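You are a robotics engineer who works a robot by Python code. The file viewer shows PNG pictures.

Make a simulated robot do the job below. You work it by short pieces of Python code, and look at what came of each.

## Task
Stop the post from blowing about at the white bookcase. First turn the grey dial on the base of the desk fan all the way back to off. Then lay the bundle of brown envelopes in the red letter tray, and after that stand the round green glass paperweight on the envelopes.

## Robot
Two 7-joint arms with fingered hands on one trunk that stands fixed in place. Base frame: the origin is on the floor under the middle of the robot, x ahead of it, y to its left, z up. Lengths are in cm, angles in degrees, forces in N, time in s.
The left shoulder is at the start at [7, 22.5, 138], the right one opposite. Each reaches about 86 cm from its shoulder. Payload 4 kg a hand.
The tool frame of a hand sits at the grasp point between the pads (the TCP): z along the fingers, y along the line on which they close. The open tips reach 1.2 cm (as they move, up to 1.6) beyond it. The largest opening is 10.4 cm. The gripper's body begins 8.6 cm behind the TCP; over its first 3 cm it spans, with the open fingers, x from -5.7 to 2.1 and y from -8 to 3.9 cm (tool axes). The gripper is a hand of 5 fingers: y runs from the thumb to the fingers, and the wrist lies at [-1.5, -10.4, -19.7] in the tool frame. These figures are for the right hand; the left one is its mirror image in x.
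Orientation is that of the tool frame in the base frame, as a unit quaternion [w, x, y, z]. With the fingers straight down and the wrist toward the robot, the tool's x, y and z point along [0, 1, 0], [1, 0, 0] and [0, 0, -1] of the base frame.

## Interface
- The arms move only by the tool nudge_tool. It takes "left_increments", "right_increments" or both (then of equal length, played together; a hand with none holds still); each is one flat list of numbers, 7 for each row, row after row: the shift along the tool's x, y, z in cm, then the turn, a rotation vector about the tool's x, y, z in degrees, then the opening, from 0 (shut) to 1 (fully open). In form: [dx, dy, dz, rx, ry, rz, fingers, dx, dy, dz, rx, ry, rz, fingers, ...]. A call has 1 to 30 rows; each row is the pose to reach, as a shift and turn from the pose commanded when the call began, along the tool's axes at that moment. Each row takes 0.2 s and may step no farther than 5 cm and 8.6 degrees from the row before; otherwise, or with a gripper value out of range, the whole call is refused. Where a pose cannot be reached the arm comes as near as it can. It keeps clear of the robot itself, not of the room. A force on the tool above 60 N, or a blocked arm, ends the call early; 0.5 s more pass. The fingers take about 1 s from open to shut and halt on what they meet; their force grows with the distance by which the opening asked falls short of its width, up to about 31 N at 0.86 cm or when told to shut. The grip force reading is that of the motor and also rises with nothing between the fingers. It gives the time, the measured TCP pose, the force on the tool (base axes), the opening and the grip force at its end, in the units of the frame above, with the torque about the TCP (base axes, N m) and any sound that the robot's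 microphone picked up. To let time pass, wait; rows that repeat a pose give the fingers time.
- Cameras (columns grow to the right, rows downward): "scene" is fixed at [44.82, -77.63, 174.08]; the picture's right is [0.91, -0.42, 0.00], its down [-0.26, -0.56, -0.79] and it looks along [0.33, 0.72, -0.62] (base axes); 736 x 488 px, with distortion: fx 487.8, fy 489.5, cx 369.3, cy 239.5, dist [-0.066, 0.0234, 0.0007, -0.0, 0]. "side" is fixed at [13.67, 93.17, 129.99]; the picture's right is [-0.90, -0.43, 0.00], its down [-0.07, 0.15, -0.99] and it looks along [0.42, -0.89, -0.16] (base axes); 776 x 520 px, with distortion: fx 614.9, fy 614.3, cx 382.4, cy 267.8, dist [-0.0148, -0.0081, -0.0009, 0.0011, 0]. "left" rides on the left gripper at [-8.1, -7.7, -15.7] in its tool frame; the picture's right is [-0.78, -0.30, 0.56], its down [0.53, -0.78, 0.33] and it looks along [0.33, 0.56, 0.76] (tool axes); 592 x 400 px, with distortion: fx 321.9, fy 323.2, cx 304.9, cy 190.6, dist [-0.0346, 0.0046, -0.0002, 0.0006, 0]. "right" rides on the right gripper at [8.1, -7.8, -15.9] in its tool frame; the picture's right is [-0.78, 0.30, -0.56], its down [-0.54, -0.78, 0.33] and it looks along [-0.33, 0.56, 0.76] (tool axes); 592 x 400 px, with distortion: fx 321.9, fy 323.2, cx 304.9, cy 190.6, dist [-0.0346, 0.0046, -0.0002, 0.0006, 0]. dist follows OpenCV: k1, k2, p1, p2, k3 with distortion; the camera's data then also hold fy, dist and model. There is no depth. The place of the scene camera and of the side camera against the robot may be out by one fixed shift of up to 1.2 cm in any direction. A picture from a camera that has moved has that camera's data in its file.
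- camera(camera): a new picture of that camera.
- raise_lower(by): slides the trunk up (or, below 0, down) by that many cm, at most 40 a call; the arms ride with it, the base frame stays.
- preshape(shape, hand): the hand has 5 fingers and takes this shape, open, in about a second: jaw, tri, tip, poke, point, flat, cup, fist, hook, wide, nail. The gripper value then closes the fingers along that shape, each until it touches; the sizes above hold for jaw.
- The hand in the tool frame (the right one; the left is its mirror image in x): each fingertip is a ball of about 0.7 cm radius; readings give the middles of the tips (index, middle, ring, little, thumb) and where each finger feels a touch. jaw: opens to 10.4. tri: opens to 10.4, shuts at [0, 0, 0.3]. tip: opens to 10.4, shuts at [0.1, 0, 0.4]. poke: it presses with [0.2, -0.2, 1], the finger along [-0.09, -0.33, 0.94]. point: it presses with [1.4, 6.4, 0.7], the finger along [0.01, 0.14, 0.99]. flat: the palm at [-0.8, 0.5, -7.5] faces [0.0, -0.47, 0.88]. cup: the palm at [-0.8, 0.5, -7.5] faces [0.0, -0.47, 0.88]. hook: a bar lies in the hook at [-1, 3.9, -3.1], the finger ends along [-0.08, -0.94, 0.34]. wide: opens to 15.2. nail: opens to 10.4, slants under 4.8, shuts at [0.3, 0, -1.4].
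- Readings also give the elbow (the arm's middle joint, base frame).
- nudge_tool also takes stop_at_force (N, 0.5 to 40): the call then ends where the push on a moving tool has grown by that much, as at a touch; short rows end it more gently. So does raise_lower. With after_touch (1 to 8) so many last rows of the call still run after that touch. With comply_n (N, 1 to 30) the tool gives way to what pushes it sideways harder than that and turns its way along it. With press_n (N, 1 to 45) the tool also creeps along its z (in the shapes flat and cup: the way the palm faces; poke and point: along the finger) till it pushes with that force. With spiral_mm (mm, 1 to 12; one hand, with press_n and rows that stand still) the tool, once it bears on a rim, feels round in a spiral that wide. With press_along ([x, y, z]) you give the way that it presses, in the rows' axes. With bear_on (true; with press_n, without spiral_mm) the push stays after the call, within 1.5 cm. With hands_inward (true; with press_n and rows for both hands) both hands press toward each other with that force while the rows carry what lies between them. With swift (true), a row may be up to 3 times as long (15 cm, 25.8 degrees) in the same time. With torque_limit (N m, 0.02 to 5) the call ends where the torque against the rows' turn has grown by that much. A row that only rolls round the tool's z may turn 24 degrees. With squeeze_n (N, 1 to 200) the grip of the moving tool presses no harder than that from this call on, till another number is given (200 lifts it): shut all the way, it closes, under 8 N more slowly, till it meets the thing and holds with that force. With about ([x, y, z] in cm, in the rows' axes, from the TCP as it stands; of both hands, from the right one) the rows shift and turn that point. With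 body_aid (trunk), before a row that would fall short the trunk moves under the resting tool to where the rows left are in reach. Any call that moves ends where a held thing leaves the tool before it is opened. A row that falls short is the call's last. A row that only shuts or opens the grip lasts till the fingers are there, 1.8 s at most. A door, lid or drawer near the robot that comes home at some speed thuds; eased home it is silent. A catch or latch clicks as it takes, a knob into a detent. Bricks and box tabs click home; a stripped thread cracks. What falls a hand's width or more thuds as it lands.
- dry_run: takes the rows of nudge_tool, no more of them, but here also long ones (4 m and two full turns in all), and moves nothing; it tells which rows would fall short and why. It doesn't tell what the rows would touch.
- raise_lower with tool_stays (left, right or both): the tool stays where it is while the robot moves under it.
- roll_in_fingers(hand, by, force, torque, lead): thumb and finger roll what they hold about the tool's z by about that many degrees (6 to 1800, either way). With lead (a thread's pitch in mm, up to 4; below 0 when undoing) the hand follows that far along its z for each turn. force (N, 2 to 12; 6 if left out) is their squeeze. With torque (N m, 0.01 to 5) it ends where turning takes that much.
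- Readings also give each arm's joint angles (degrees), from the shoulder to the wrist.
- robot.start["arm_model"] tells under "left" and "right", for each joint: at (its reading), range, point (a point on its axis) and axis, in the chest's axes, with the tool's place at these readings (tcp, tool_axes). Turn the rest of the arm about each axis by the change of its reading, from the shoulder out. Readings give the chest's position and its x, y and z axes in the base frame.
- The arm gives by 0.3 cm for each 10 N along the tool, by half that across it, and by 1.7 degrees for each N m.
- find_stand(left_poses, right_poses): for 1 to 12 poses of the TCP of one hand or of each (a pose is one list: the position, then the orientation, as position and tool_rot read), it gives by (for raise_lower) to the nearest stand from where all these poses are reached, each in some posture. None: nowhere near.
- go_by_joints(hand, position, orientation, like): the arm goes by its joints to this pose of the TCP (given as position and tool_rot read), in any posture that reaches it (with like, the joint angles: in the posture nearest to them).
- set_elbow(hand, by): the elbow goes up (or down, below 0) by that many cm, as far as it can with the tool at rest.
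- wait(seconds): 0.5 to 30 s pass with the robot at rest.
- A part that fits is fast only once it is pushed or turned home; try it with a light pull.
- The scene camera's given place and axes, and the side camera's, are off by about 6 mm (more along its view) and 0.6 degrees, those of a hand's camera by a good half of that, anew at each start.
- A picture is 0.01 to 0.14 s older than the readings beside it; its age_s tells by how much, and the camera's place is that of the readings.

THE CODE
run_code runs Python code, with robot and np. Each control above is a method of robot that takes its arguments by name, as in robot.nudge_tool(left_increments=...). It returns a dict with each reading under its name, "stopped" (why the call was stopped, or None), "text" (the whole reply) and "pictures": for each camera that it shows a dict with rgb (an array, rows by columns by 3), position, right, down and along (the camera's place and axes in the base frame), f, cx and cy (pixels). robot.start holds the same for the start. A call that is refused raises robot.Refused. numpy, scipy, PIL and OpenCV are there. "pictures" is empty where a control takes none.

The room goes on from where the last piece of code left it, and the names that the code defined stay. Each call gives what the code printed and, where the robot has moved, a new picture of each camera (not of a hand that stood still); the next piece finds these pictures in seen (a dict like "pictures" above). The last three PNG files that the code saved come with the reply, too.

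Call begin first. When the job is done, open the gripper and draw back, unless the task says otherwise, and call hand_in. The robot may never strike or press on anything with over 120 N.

Request:
begin()

```text
The code runs in /workdir/runs/start0.
clock: 0.0
left_position: [55.77, 17.19, 136.42]
left_tool_rot: [0.0, 0.706, 0.708, -0.001]
left_wrist_force: [0.0, -0.3, 0.3]
left_ft_torque: [-0.03, 0.02, 0.01]
left_grip_width: 10.37
left_gripper_force: 0.1
left_shape: jaw
left_fingertips: [[-0.59, 5.84, 0.32], [1.11, 5.88, 0.39], [2.81, 6.05, 0.01], [4.26, 5.68, -1.95], [0.06, -5.91, 0.15]]
left_joint angles: [105.8, 44.1, -77.7, 104.4, -105.2, 91.1, -121.4]
left_elbow: [31.34, 44.23, 144.93]
right_position: [50.31, -33.9, 132.85]
right_tool_rot: [0.0, 0.707, 0.707, 0.0]
right_wrist_force: [-0.9, 0.0, -0.1]
right_ft_torque: [0.01, 0.01, 0.0]
right_grip_width: 10.34
right_gripper_force: 0.0
right_shape: jaw
right_fingertips: [[0.58, 5.81, 0.31], [-1.12, 5.89, 0.58], [-2.81, 5.88, 0.1], [-4.29, 5.65, -1.92], [0.01, -5.87, 0.18]]
right_joint angles: [78.8, 70.2, -48.4, 114.0, -105.3, 91.6, -142.1]
right_elbow: [19.82, -52.75, 136.84]
trunk travel left (down, up): [-87.5, 6.5]
chest position: [0.03, -0.03, 137.98]
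chest axes: [[1.0, 0.0004, -0.0002], [-0.0004, 1.0, 0.0001], [0.0002, -0.0001, 1.0]]
at 0 s; pictures: scene, right, left, side
```

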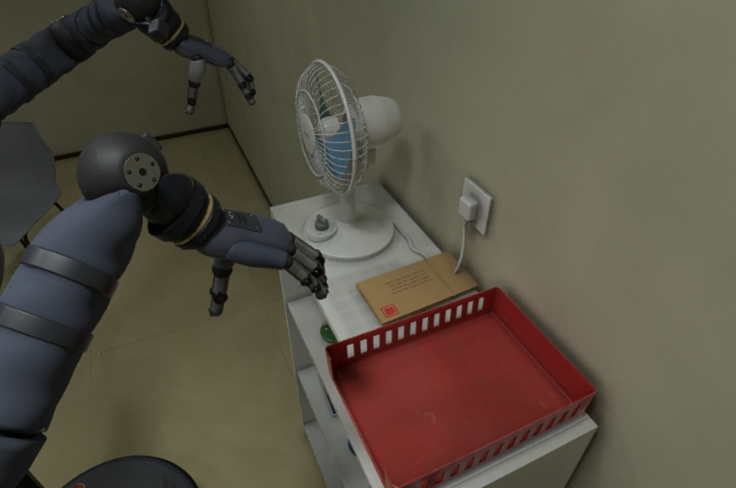

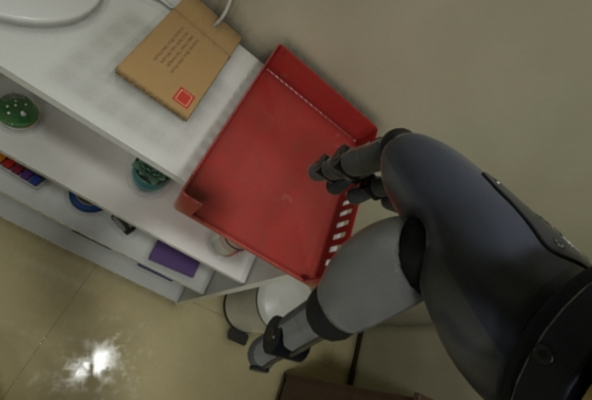

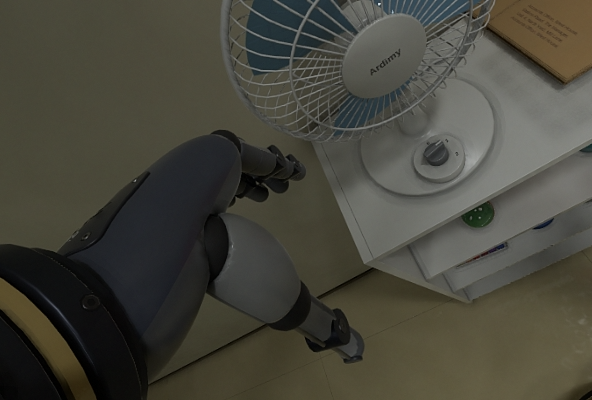

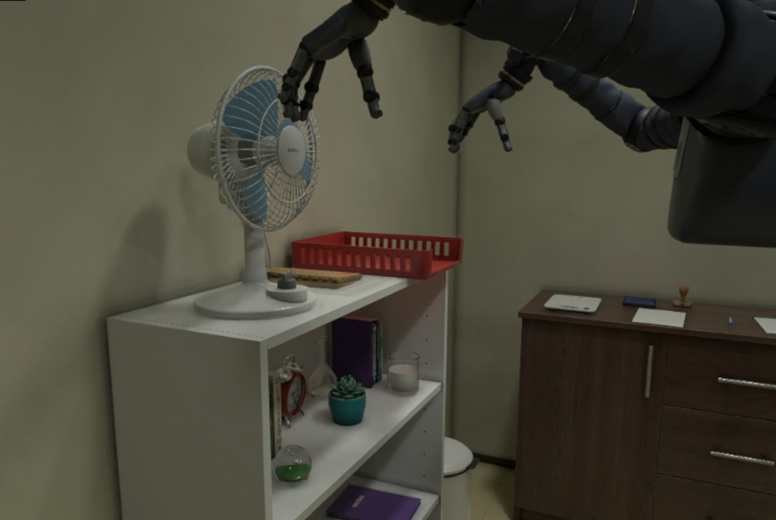

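```python
import numpy as np, cv2, json
from PIL import Image
from scipy.spatial.transform import Rotation as R
S=robot.start
print(S.keys())
for k,v in S['pictures'].items():
    print(k,{a:(b if a!='rgb' else b.shape) for a,b in v.items()})
print(json.dumps(S['arm_model'],default=str)[:3000])
def crop(p,box,s,name,gamma=1.0):
    im=p['rgb'] if isinstance(p,dict) else p
    x0,y0,x1,y1=box
    c=im[y0:y1,x0:x1]
    c=cv2.resize(c,None,fx=s,fy=s,interpolation=cv2.INTER_CUBIC)
    if gamma!=1: c=(255*(c/255.)**gamma).astype(np.uint8)
    Image.fromarray(c).save(name)
P0=S['pictures']
crop(P0['left'],(380,100,520,240),7,'a.png',0.7)
crop(P0['side'],(180,200,480,500),3,'b.png',0.8)
crop(P0['scene'],(260,170,500,370),4,'c.png',0.8)
```

```text
dict_keys(['stopped', 'text', 'clock', 'left_position', 'left_tool_rot', 'left_wrist_force', 'left_ft_torque', 'left_grip_width', 'left_gripper_force', 'left_shape', 'left_fingertips', 'left_joint angles', 'left_elbow', 'right_position', 'right_tool_rot', 'right_wrist_force', 'right_ft_torque', 'right_grip_width', 'right_gripper_force', 'right_shape', 'right_fingertips', 'right_joint angles', 'right_elbow', 'trunk travel left (down, up)', 'chest position', 'chest axes', 'pictures', 'arm_model'])
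scene {'position': array([ 44.82, -77.63, 174.08]), 'right': array([ 0.9075, -0.4201,  0.    ]), 'down': array([-0.2585, -0.5585, -0.7882]), 'along': array([ 0.3311,  0.7152, -0.6155]), 'f': 487.8, 'cx': 369.3, 'cy': 239.5, 'fy': 489.5, 'dist': array([-0.066 ,  0.0234,  0.0007, -0.    ,  0.    ]), 'model': 'radial', 'age_s': 0.02, 'rgb': (488, 736, 3)}
right {'position': array([ 42.44, -25.73, 148.67]), 'right': array([ 0.2972, -0.7755,  0.5571]), 'down': array([-0.7766, -0.5357, -0.3316]), 'along': array([ 0.5556, -0.3341, -0.7614]), 'f': 321.9, 'cx': 304.9, 'cy': 190.6, 'fy': 323.2, 'dist': array([-0.0346,  0.0046, -0.0002,  0.0006,  0.    ]), 'model': 'radial', 'age_s': 0.036, 'rgb': (400, 592, 3)}
left {'position': array([ 48.05,   9.13, 151.96]), 'right': array([-0.2948, -0.7772, -0.5558]), 'down': array([-0.7777,  0.5331, -0.3329]), 'along': array([ 0.5551,  0.3341, -0.7617]), 'f': 321.9, 'cx': 304.9, 'cy': 190.6, 'fy': 323.2, 'dist': array([-0.0346,  0.0046, -0.0002,  0.0006,  0.    ]), 'model': 'radial', 'age_s': 0.026, 'rgb': (400, 592, 3)}
side {'position': array([ 13.67,  93.17, 129.99]), 'right': array([-0.904 , -0.4275,  0.    ]), 'down': array([-0.0705,  0.1491, -0.9863]), 'along': array([ 0.4217, -0.8916, -0.1649]), 'f': 614.9, 'cx': 382.4, 'cy': 267.8, 'fy': 614.3, 'dist': array([-0.0148, -0.0081, -0.0009,  0.0011,  0.    ]), 'model': 'radial', 'age_s': 0.02, 'rgb': (520, 776, 3)}
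{"left": {"at": [105.81, 44.14, -77.65, 104.42, -105.23, 91.14, -121.4], "range": [[-66.0, 170.0], [-23.0, 147.0], [-147.0, 147.0], [2.0, 144.0], [-164.0, 164.0], [-115.0, 115.0], [-172.0, 172.0]], "point": [[6.97, 15.51, 0.01], [6.97, 22.51, 0.01], [13.81, 29.4, 1.94], [30.95, 44.09, 7.24], [36.61, 36.63, 11.09], [45.16, 18.66, 18.05], [48.47, 18.67, 13.66]], "axis": [[0.0, -1.0, 0.0001], [-0.2726, 0.0001, 0.9621], [-0.6905, -0.6964, -0.1956], [0.4095, -0.1535, -0.8993], [-0.4055, 0.8524, -0.3302], [0.6809, 0.5227, 0.513], [-0.6017, -0.0002, 0.7987]], "slides": [false, false, false, false, false, false, false], "tcp": [55.6, 17.16, -1.67], "tool_axes": [[-0.0017, 1.0, -0.001], [1.0, 0.0017, -0.0002], [-0.0002, -0.001, -1.0]]}, "right": {"at": [78.83, 70.2, -48.37, 114.03, -105.27, 91.65, -142.09], "range": [[-66.0, 170.0], [-23.0, 147.0], [-147.0, 147.0], [2.0, 144.0], [-164.0, 164.0], [-115.0, 115.0], [-172.0, 172.0]], "point": [[6.97, -15.49, 0.01], [6.97, -22.49, 0.01], [10.26, -31.81, -0.64], [19.58, -53.03, -1.12], [26.92, -48.45, 4.12], [39.83, -35.5, 14.61], [43.14, -35.5, 10.22]], "axis": [[0.0, -1.0, 0.0001], [-0.1935, -0.0001, -0.9811], [0.3323, -0.9409, -0.0655], [-0.4687, -0.2249, 0.8543], [0.6123, 0.6143, 0.4977], [-0.4908, 0.7888, -0.3699], [0.602, 0.0001, -0.7985]], "slides": [false, false, false, false, false, false, false], "tcp": [50.28, -34.0, -5.11], "tool_axes": [[-0.0002, 1.0, 0.0], [1.0, 0.0002, 0.0002], [0.0002, 0.0, -1.0]]}}
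at 0 s; pictures: a.png, b.png, c.png
```

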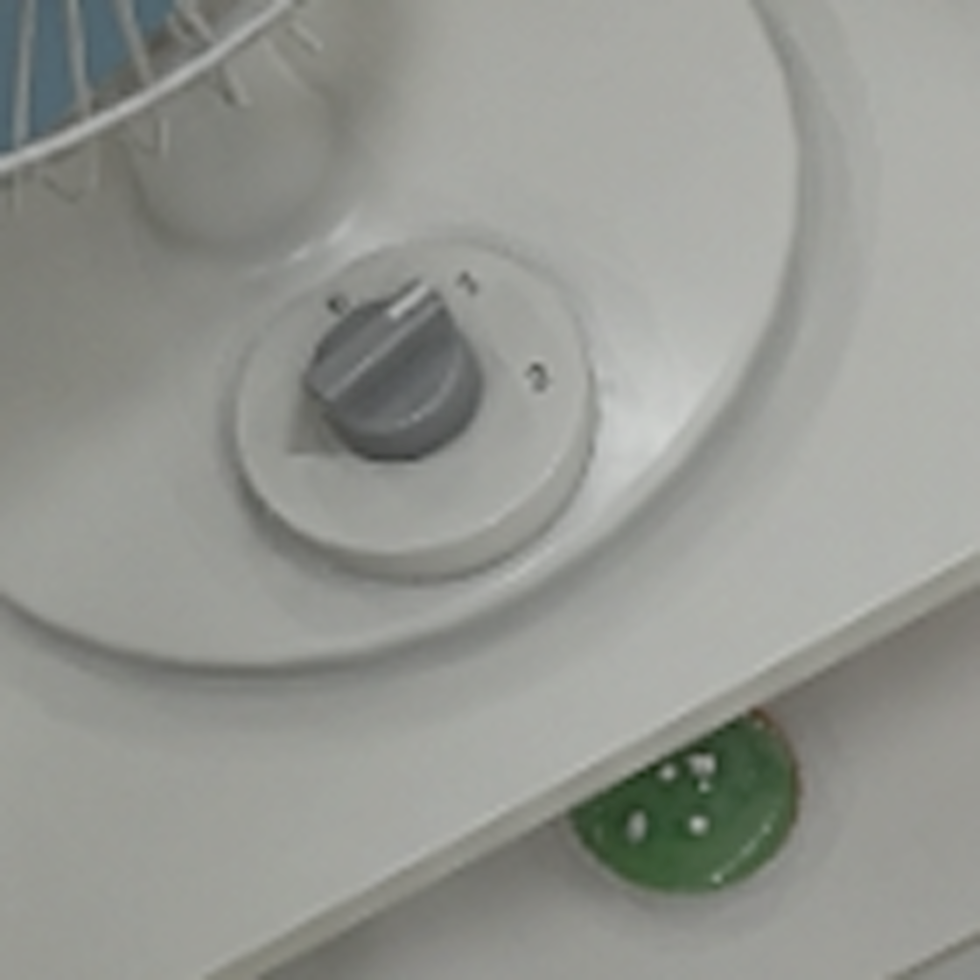

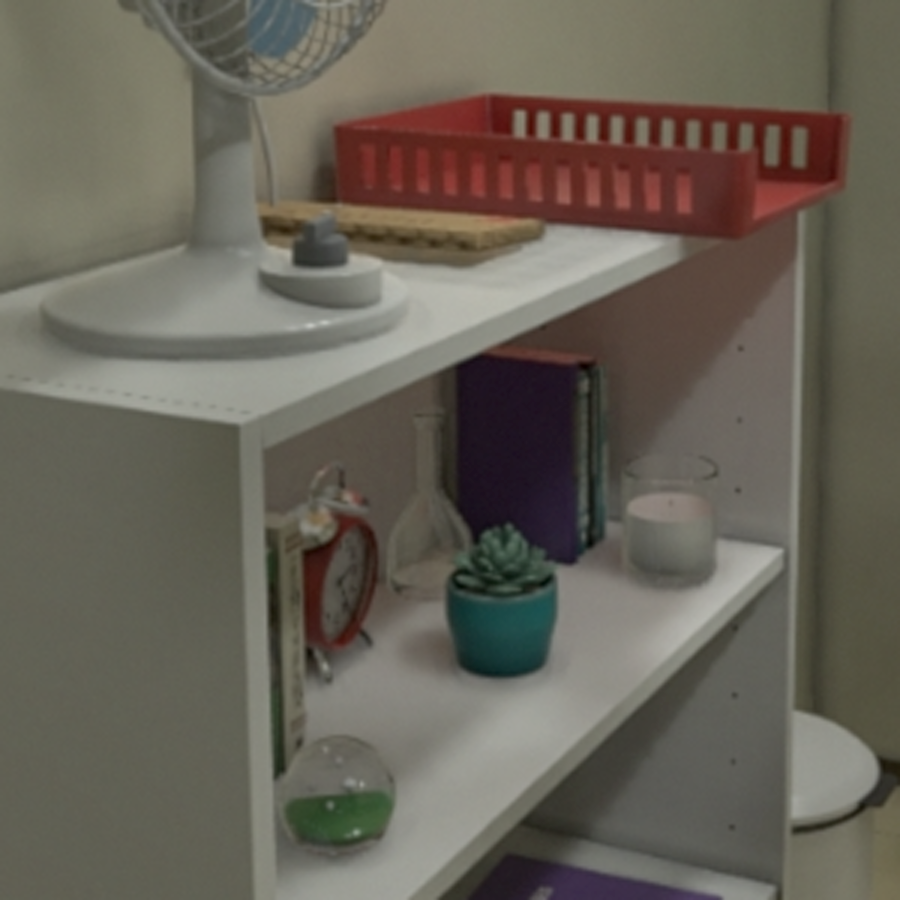

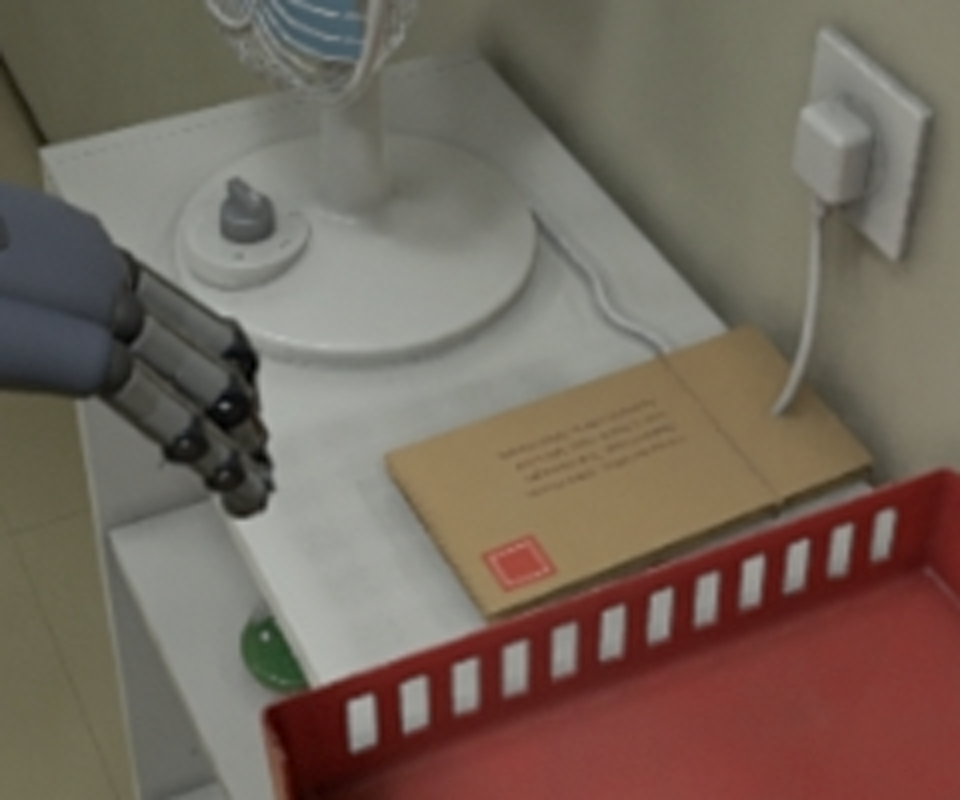

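```python
def K(p): return np.array([[p['f'],0,p['cx']],[0,p['fy'],p['cy']],[0,0,1.]])
def Rm(p): return np.array([p['right'],p['down'],p['along']]).T
def ray(p,uv):
    n=cv2.undistortPoints(np.array([[uv]],float),K(p),np.array(p['dist'],float))[0,0]
    d=Rm(p)@np.array([n[0],n[1],1.]); return np.array(p['position'],float),d/np.linalg.norm(d)
def proj(p,X):
    X=np.atleast_2d(np.array(X,float)); c=(X-p['position'])@Rm(p)
    uv,_=cv2.projectPoints(c,np.zeros(3),np.zeros(3),K(p),np.array(p['dist'],float)); return uv[:,0]
def tri(*obs):
    A=np.zeros((3,3));b=np.zeros(3);rs=[]
    for p,uv in obs:
        o,d=ray(p,uv);M=np.eye(3)-np.outer(d,d);A+=M;b+=M@o;rs.append((o,M))
    X=np.linalg.solve(A,b)
    return X.round(2),[round(float(np.linalg.norm(M@(X-o))),2) for o,M in rs]
def onz(p,uv,z):
    o,d=ray(p,uv); return (o+d*(z-o[2])/d[2]).round(2)
sc,sd,L0,R0=P0['scene'],P0['side'],P0['left'],P0['right']
print('dial top',tri((L0,(380+378/7,100+335/7)),(sd,(180+320/3,200+218/3)),(sc,(260+240/4,170+187/4))))
print('bookcase FL corner',tri((L0,(364,264)),(sd,(180+250/3,200+422/3)),(sc,(260+42/4,170+150/4))))
print('bookcase BL corner',tri((sd,(107,319)),(sc,(260+478/4,170+57/4))))
print('pw',tri((L0,(478,213)),(sd,(293,472)),(R0,(17,111))))
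print('env FL',tri((L0,(566,82)),(R0,(116,69)),(sc,(260+388/4,170+457/4)),(sd,(180+475/3,200+228/3))))
print('env FR',tri((R0,(187,117)),(sc,(260+488/4,170+614/4)),(sd,(180+542/3,200+222/3))))
print('env BR',tri((R0,(241,38)),(sc,(260+872/4,170+462/4))))
print('tray BL top',tri((R0,(280,44)),(sc,(497,287)),(sd,(292,242))))
print('tray BR top',tri((R0,(377,126)),(sc,(597,391)),(sd,(343,231.5))))
print('tray FL top',tri((R0,(184,190)),(sc,(326,347)),(sd,(428,250))))
print('fan hub',tri((L0,(386,60)),(sd,(290,150)),(sc,(305,133))))
crop(R0,(90,0,400,300),3,'a.png',0.8)
crop(sd,(160,40,360,340),3,'b.png',0.8)
crop(sc,(300,260,620,488),3,'c.png',0.8)
```

```text
dial top (array([ 71.85,   7.09, 111.63]), [0.61, 0.58, 0.15])
bookcase FL corner (array([ 64.53,  24.6 , 105.36]), [0.42, 0.23, 0.28])
bookcase BL corner (array([ 95.39,  24.53, 104.81]), [0.61, 0.61])
pw (array([72.36,  6.04, 74.91]), [0.49, 0.48, 0.34])
env FL (array([ 72.1 , -11.34, 107.28]), [0.77, 0.63, 0.73, 1.22])
env FR (array([ 72.87, -22.3 , 106.36]), [0.66, 0.37, 0.79])
env BR (array([ 95.57, -20.96, 105.06]), [0.22, 0.22])
tray BL top (array([ 94.  , -27.57, 111.51]), [0.68, 0.3, 0.69])
tray BR top (array([ 94.23, -52.63, 111.49]), [0.71, 0.39, 0.73])
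tray FL top (array([ 59.86, -27.54, 111.85]), [0.58, 0.43, 0.46])
fan hub (array([ 70.18,   7.34, 131.86]), [0.94, 0.86, 0.1])
at 0 s; pictures: a.png, b.png, c.png
```

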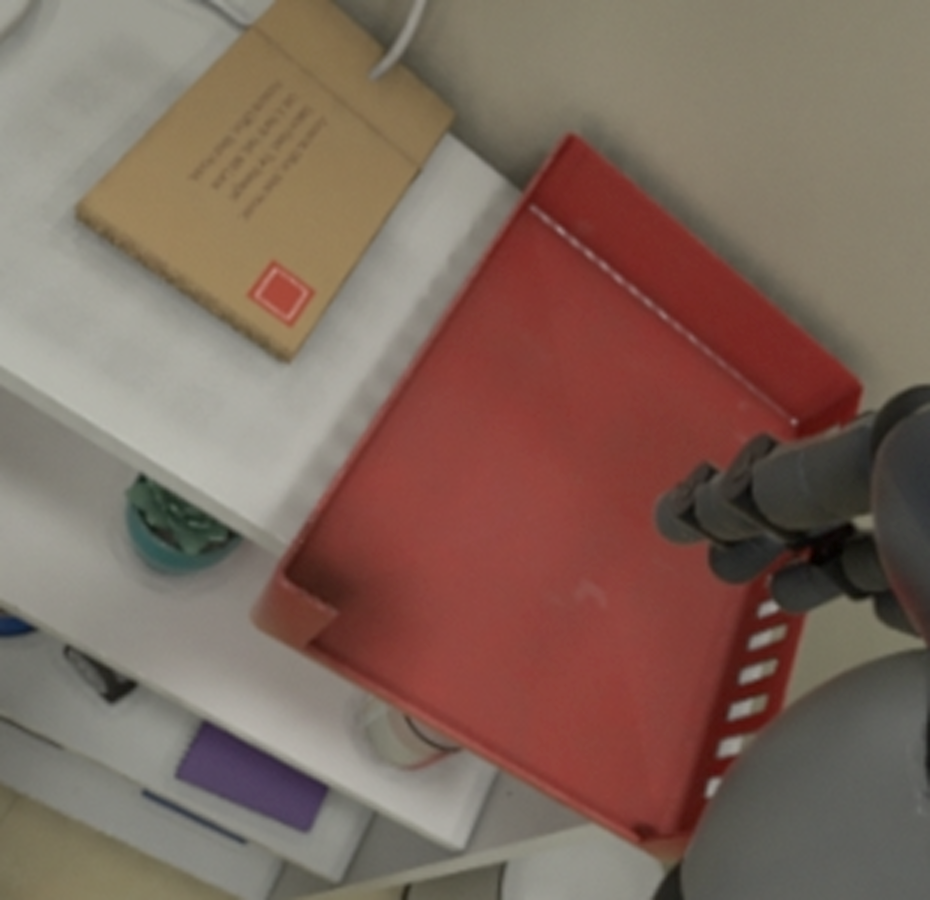

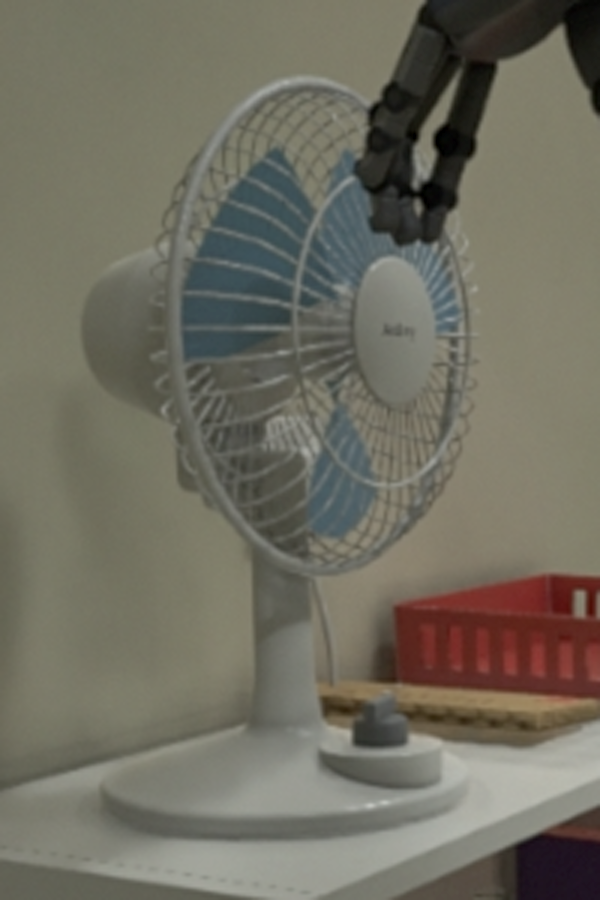

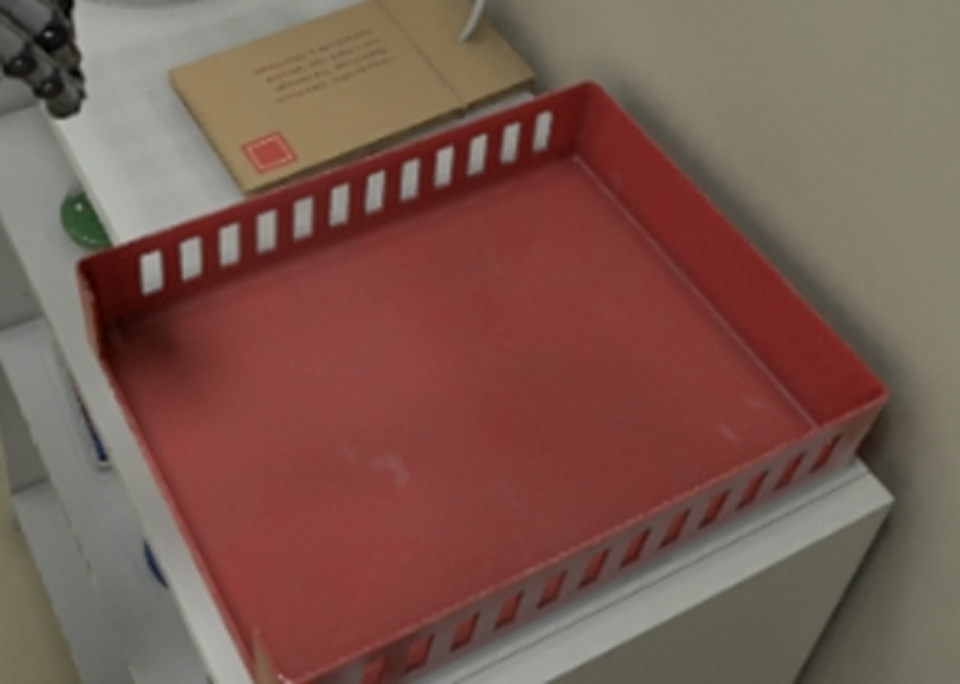

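```python
last=dict(S)
def q2R(q): return R.from_quat([q[1],q[2],q[3],q[0]])
def R2q(r):
    q=r.as_quat(); return [float(q[3]),float(q[0]),float(q[1]),float(q[2])]
def pose(h): return np.array(last[h+'_position'],float),q2R(last[h+'_tool_rot'])
grip={'left':1.0,'right':1.0}
def upd(r):
    for k,v in r.items():
        if k!='pictures': last[k]=v
    return r
def show(h,r=None):
    r=r or last
    p,rr=pose(h)
    print(h,'t',r.get('clock'),'pos',p,'F',r[h+'_wrist_force'],'T',r[h+'_ft_torque'],'w',r[h+'_grip_width'],'gf',r[h+'_gripper_force'],'stop',r.get('stopped'))
    for l in r['text'].split('\n'):
        if any(w in l.lower() for w in ['sound','touch','short','click','thud','heard','stop']): print('   ',l)
def path_rows(h,wps,ds=3.0,da=6.0):
    # wps: list of (pos,Rot,grip) absolute; returns absolute list of poses
    p0,r0=pose(h); g0=grip[h]; out=[]
    for p1,r1,g1 in wps:
        p1=np.array(p1,float); rv=(r0.inv()*r1).as_rotvec()
        n=int(max(1,np.ceil(np.linalg.norm(p1-p0)/ds),np.ceil(np.degrees(np.linalg.norm(rv))/da)))
        for i in range(1,n+1):
            t=i/n; out.append((p0+(p1-p0)*t,r0*R.from_rotvec(rv*t),g0+(g1-g0)*t))
        p0,r0,g0=p1,r1,g1
    return out
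def rel(h,poses,base=None):
    p0,r0=base or pose(h); f=[]
    for p,r,g in poses:
        f+=list(r0.inv().apply(p-p0))+list(np.degrees((r0.inv()*r).as_rotvec()))+[float(np.clip(g,0,1))]
    return [float(x) for x in f]
def go(h,wps,ds=3.0,da=6.0,quiet=False,**kw):
    poses=path_rows(h,wps,ds,da)
    while poses:
        ch,poses=poses[:30],poses[30:]
        r=upd(robot.nudge_tool(**{h+'_increments':rel(h,ch)},**kw)); grip[h]=ch[-1][2]
        if r['stopped']: break
    if not quiet:
        show(h,r); p,rr=pose(h); print('   err',(p-np.array(wps[-1][0])).round(2),round(np.degrees((rr.inv()*wps[-1][1]).magnitude()),1),'J',last[h+'_joint angles'],'elbow',last[h+'_elbow'])
    return r
def dry(h,wps):
    r=robot.dry_run(**{h+'_increments':rel(h,[(np.array(p,float),rr,g) for p,rr,g in wps])}); print(r['text']); return r
RD=R.from_matrix(np.array([[0,1,0],[1,0,0],[0,0,-1.]]).T)
def Rz(a): return R.from_euler('z',a,degrees=True)
def Ry(a): return R.from_euler('y',a,degrees=True)
def Rx(a): return R.from_euler('x',a,degrees=True)
def cam(n):
    r=robot.camera(camera=n); return r['pictures'][n]
CAMP={'left':np.array([-8.1,-7.7,-15.7]),'right':np.array([8.1,-7.8,-15.9])}
for nm,uv in [('ridge tail',(315,385)),('ridge head',(425,283))]:
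    print(nm,onz(L0,(380+uv[0]/7,100+uv[1]/7),111.6))
for nm,uv in [('0',(339,302)),('1',(467,283)),('2',(539,377)),('c',(412,400))]:
    print(nm,onz(L0,(380+uv[0]/7,100+uv[1]/7),109))
a=cam('side'); crop(a,(160,40,360,340),3,'b.png',0.8)
print(robot.wait(seconds=1)['text'])
a=cam('side'); crop(a,(160,40,360,340),3,'c.png',0.8)
```

```text
ridge tail [ 71.     8.43 111.6 ]
ridge head [ 71.59   5.76 111.6 ]
0 [ 73.83   7.08 109.  ]
1 [ 72.58   4.91 109.  ]
2 [ 69.96   4.92 109.  ]
c [ 71.     7.04 109.  ]
clock: 3.5
left_position: [55.77, 17.16, 136.42]
left_tool_rot: [0.0, 0.706, 0.708, -0.001]
left_wrist_force: [-0.8, -0.4, -0.1]
left_mean force: [-0.02, -0.03, -0.06]
left_ft_torque: [0.02, 0.03, 0.03]
left_grip_width: 10.37
left_gripper_force: 0.0
left_shape: jaw
left_fingertips: [[-0.59, 5.84, 0.32], [1.11, 5.88, 0.39], [2.81, 6.05, 0.01], [4.26, 5.68, -1.95], [0.06, -5.91, 0.15]]
left_joint angles: [105.8, 44.1, -77.7, 104.4, -105.2, 91.1, -121.4]
left_elbow: [31.34, 44.23, 144.93]
right_position: [50.3, -33.92, 132.85]
right_tool_rot: [0.0, 0.707, 0.707, 0.0]
right_wrist_force: [0.4, 0.1, -0.2]
right_mean force: [0.03, -0.07, 0.05]
right_ft_torque: [0.0, -0.01, -0.01]
right_grip_width: 10.34
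right_gripper_force: 0.0
right_shape: jaw
right_fingertips: [[0.58, 5.81, 0.31], [-1.12, 5.89, 0.58], [-2.81, 5.88, 0.1], [-4.29, 5.65, -1.92], [0.01, -5.87, 0.18]]
right_joint angles: [78.8, 70.2, -48.4, 114.0, -105.3, 91.6, -142.1]
right_elbow: [19.82, -52.75, 136.84]
trunk travel left (down, up): [-87.5, 6.5]
chest position: [0.02, -0.03, 137.98]
chest axes: [[1.0, 0.0, -0.0002], [0.0, 1.0, 0.0001], [0.0002, -0.0001, 1.0]]
at 4 s; pictures: scene, side, b.png, c.png
```

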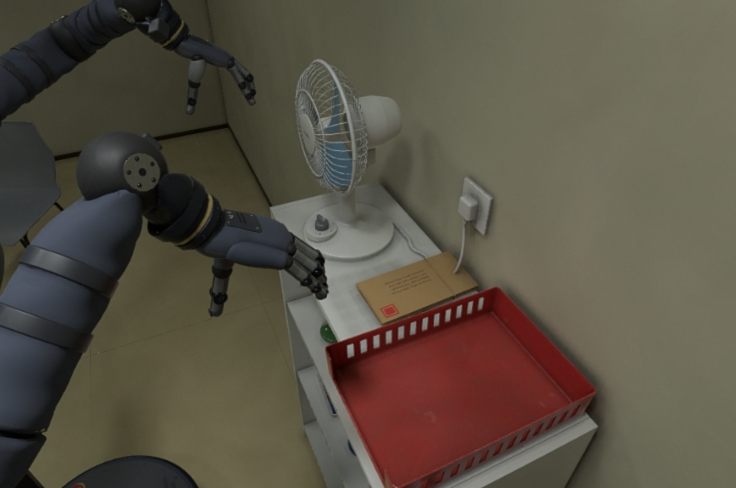

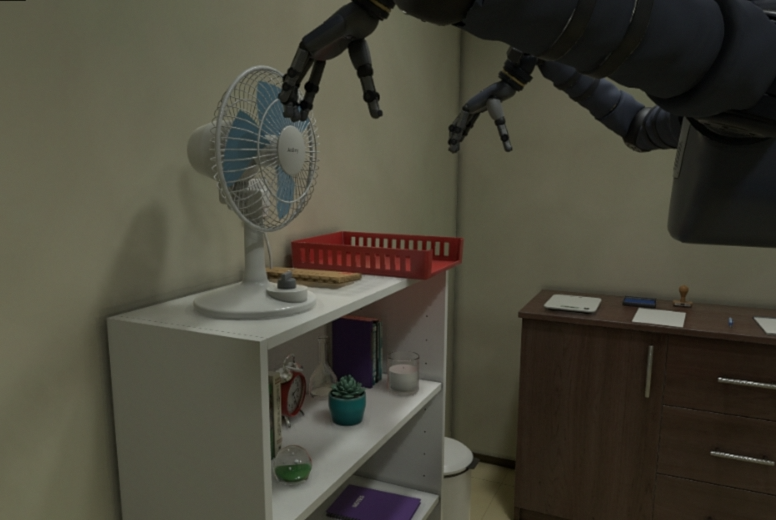

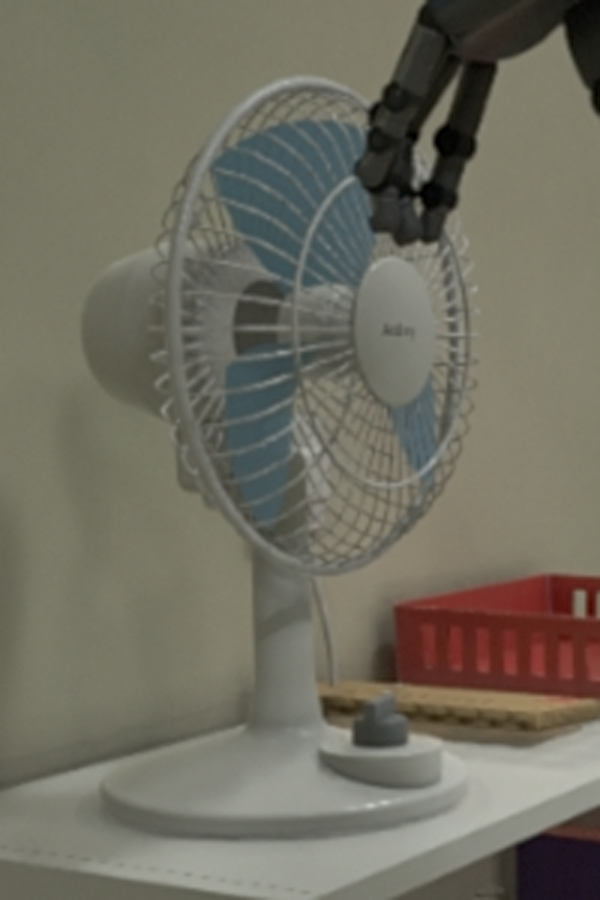

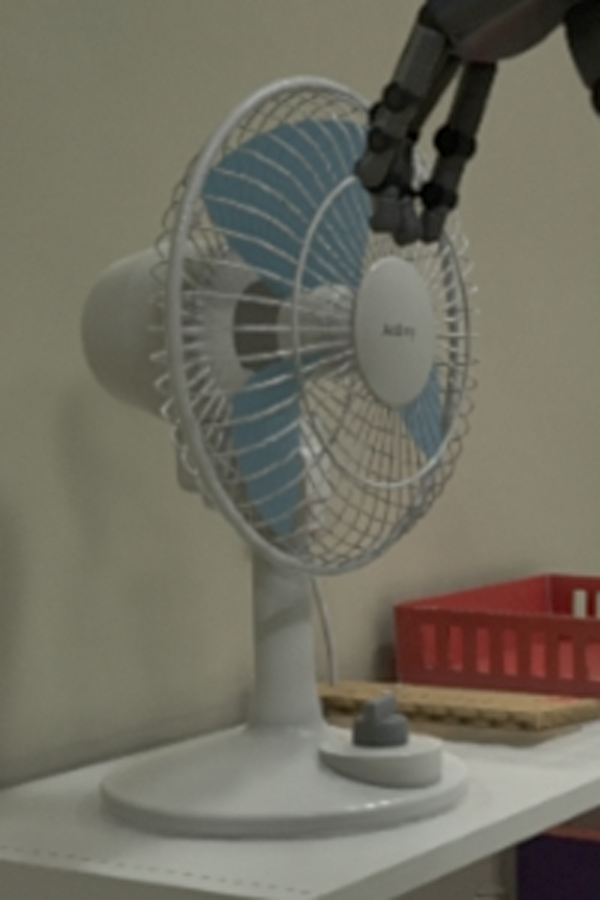

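```python
V={'L0':L0,'R0':R0,'sc':sc,'sd':sd}
go('left',[([52,20,120],RD,1)])
V['L1']=cam('left')
go('left',[([56,30,116],Rz(-25)*Ry(-20)*RD,1)])
V['L2']=cam('left')
def cropat(p,X,half,s,name,g=0.75):
    u,v=proj(p,X)[0]; H,W=p['rgb'].shape[:2]
    x0=int(np.clip(u-half,0,W-2*half)); y0=int(np.clip(v-half,0,H-2*half))
    crop(p,(x0,y0,x0+2*half,y0+2*half),s,name,g); print(name,'origin',x0,y0,'scale',s)
cropat(V['L1'],[71.5,7,110],60,8,'a.png')
cropat(V['L2'],[71.5,7,110],60,8,'b.png')
```

```text
left t 7.2 pos [ 51.82  20.   119.92] F [-0.1, -0.1, -0.4] T [0.0, 0.0, -0.03] w 10.37 gf 0.1 stop None
   err [-0.18  0.   -0.08] 0.2 J [88.6, 56.4, -85.2, 122.4, -122.8, 78.7, -111.5] elbow [27.05, 48.83, 137.87]
left t 9.1 pos [ 56.18  29.84 115.99] F [-0.5, 0.5, 0.0] T [0.02, 0.01, -0.02] w 10.37 gf 0.0 stop None
   err [ 0.18 -0.16 -0.01] 0.2 J [77.7, 78.1, -89.1, 112.9, -117.1, 25.5, -155.9] elbow [15.55, 54.21, 136.17]
a.png origin 342 0 scale 8
b.png origin 359 0 scale 8
at 9 s; pictures: scene, left, side, a.png, b.png
```

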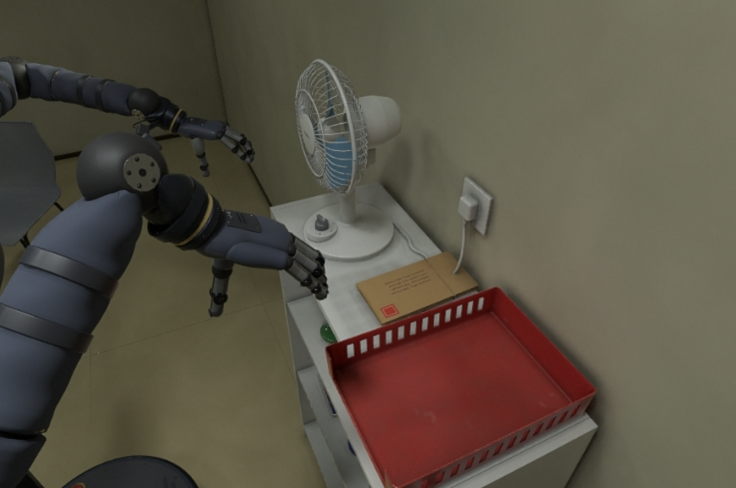

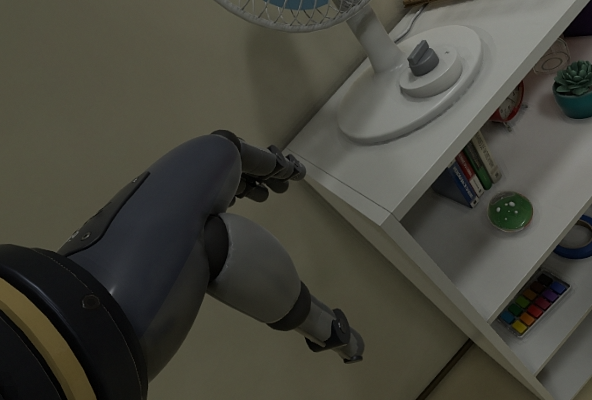

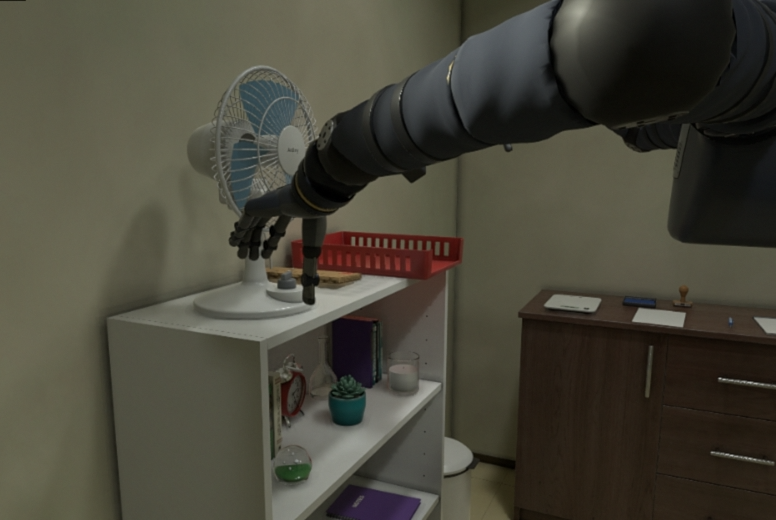

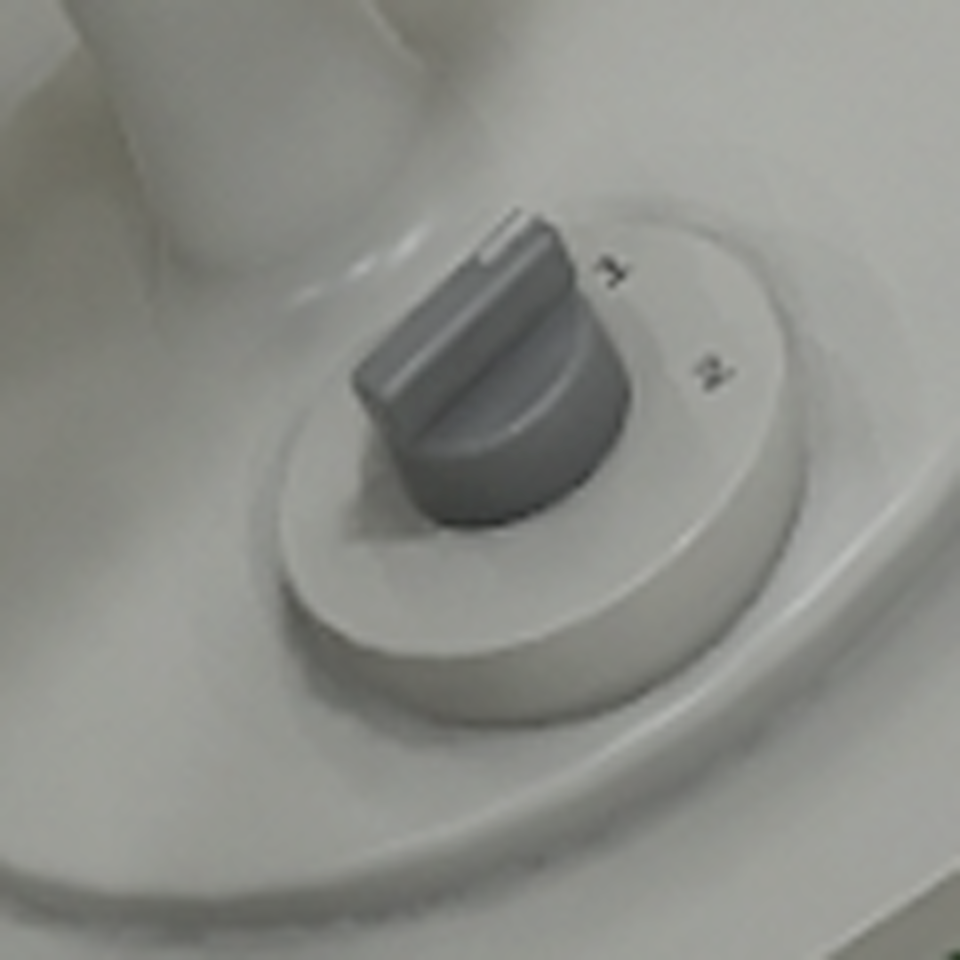

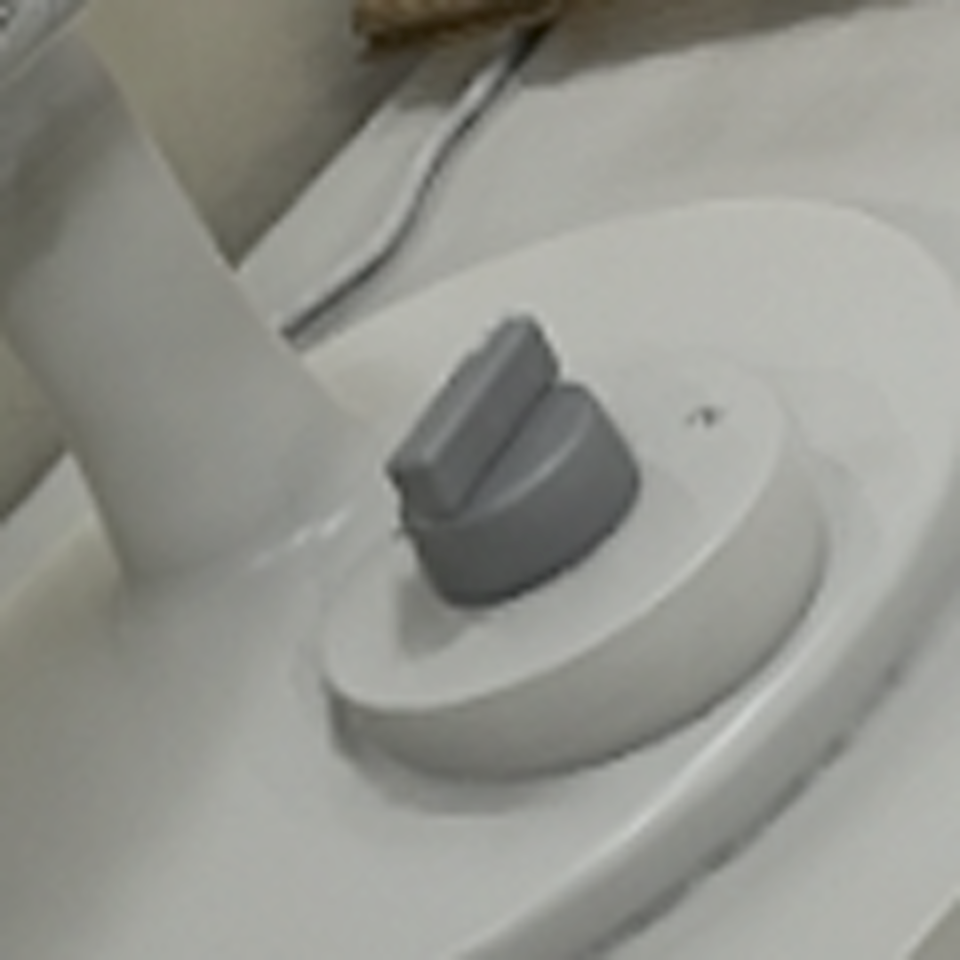

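```python
def cp(o,s,uv): return (o[0]+(uv[0]+.5)/s-.5,o[1]+(uv[1]+.5)/s-.5)
o0=(380,100);o1=(342,0);o2=(359,0)
L1,L2=V['L1'],V['L2']
tail=tri((L0,cp(o0,7,(315,385))),(L1,cp(o1,8,(368,386))),(L2,cp(o2,8,(403,466))));print('tail',tail)
head=tri((L0,cp(o0,7,(425,283))),(L1,cp(o1,8,(530,215))),(L2,cp(o2,8,(520,320))));print('head',head)
two=tri((L0,cp(o0,7,(539,377))),(L1,cp(o1,8,(712,373))),(L2,cp(o2,8,(705,415))));print('2',two)
one=tri((L0,cp(o0,7,(467,283))),(L1,cp(o1,8,(612,270))));print('1',one)
print('0',onz(L0,cp(o0,7,(339,302)),two[0][2]))
d=head[0]-tail[0];print('az',np.degrees(np.arctan2(d[1],d[0])),(head[0]+tail[0])/2)
print('corner',tri((L0,(364,264)),(L1,proj(L1,[64.5,24.6,105.3])[0])), proj(L1,[64.5,24.6,105.3]))
Image.fromarray(cv2.resize((255*(L1['rgb']/255.)**.7).astype(np.uint8),None,fx=2,fy=2,interpolation=cv2.INTER_CUBIC)).save('a.png')
Image.fromarray(cv2.resize((255*(L2['rgb']/255.)**.7).astype(np.uint8),None,fx=2,fy=2,interpolation=cv2.INTER_CUBIC)).save('b.png')
Image.fromarray(cv2.resize((255*(L0['rgb']/255.)**.7).astype(np.uint8),None,fx=2,fy=2,interpolation=cv2.INTER_CUBIC)).save('c.png')
```

```text
tail (array([ 71.34,   8.48, 110.84]), [0.17, 0.22, 0.12])
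head (array([ 71.82,   5.71, 110.88]), [0.24, 0.23, 0.28])
2 (array([ 70.13,   4.92, 108.46]), [0.17, 0.21, 0.13])
1 (array([ 73.55,   4.81, 107.5 ]), [0.04, 0.04])
0 [ 74.25   7.06 108.46]
az -80.16911353378232 [ 71.58    7.095 110.86 ]
corner (array([ 63.76,  24.21, 106.39]), [0.07, 0.07]) [[313.67361833 198.60692745]]
at 9 s; pictures: a.png, b.png, c.png
```

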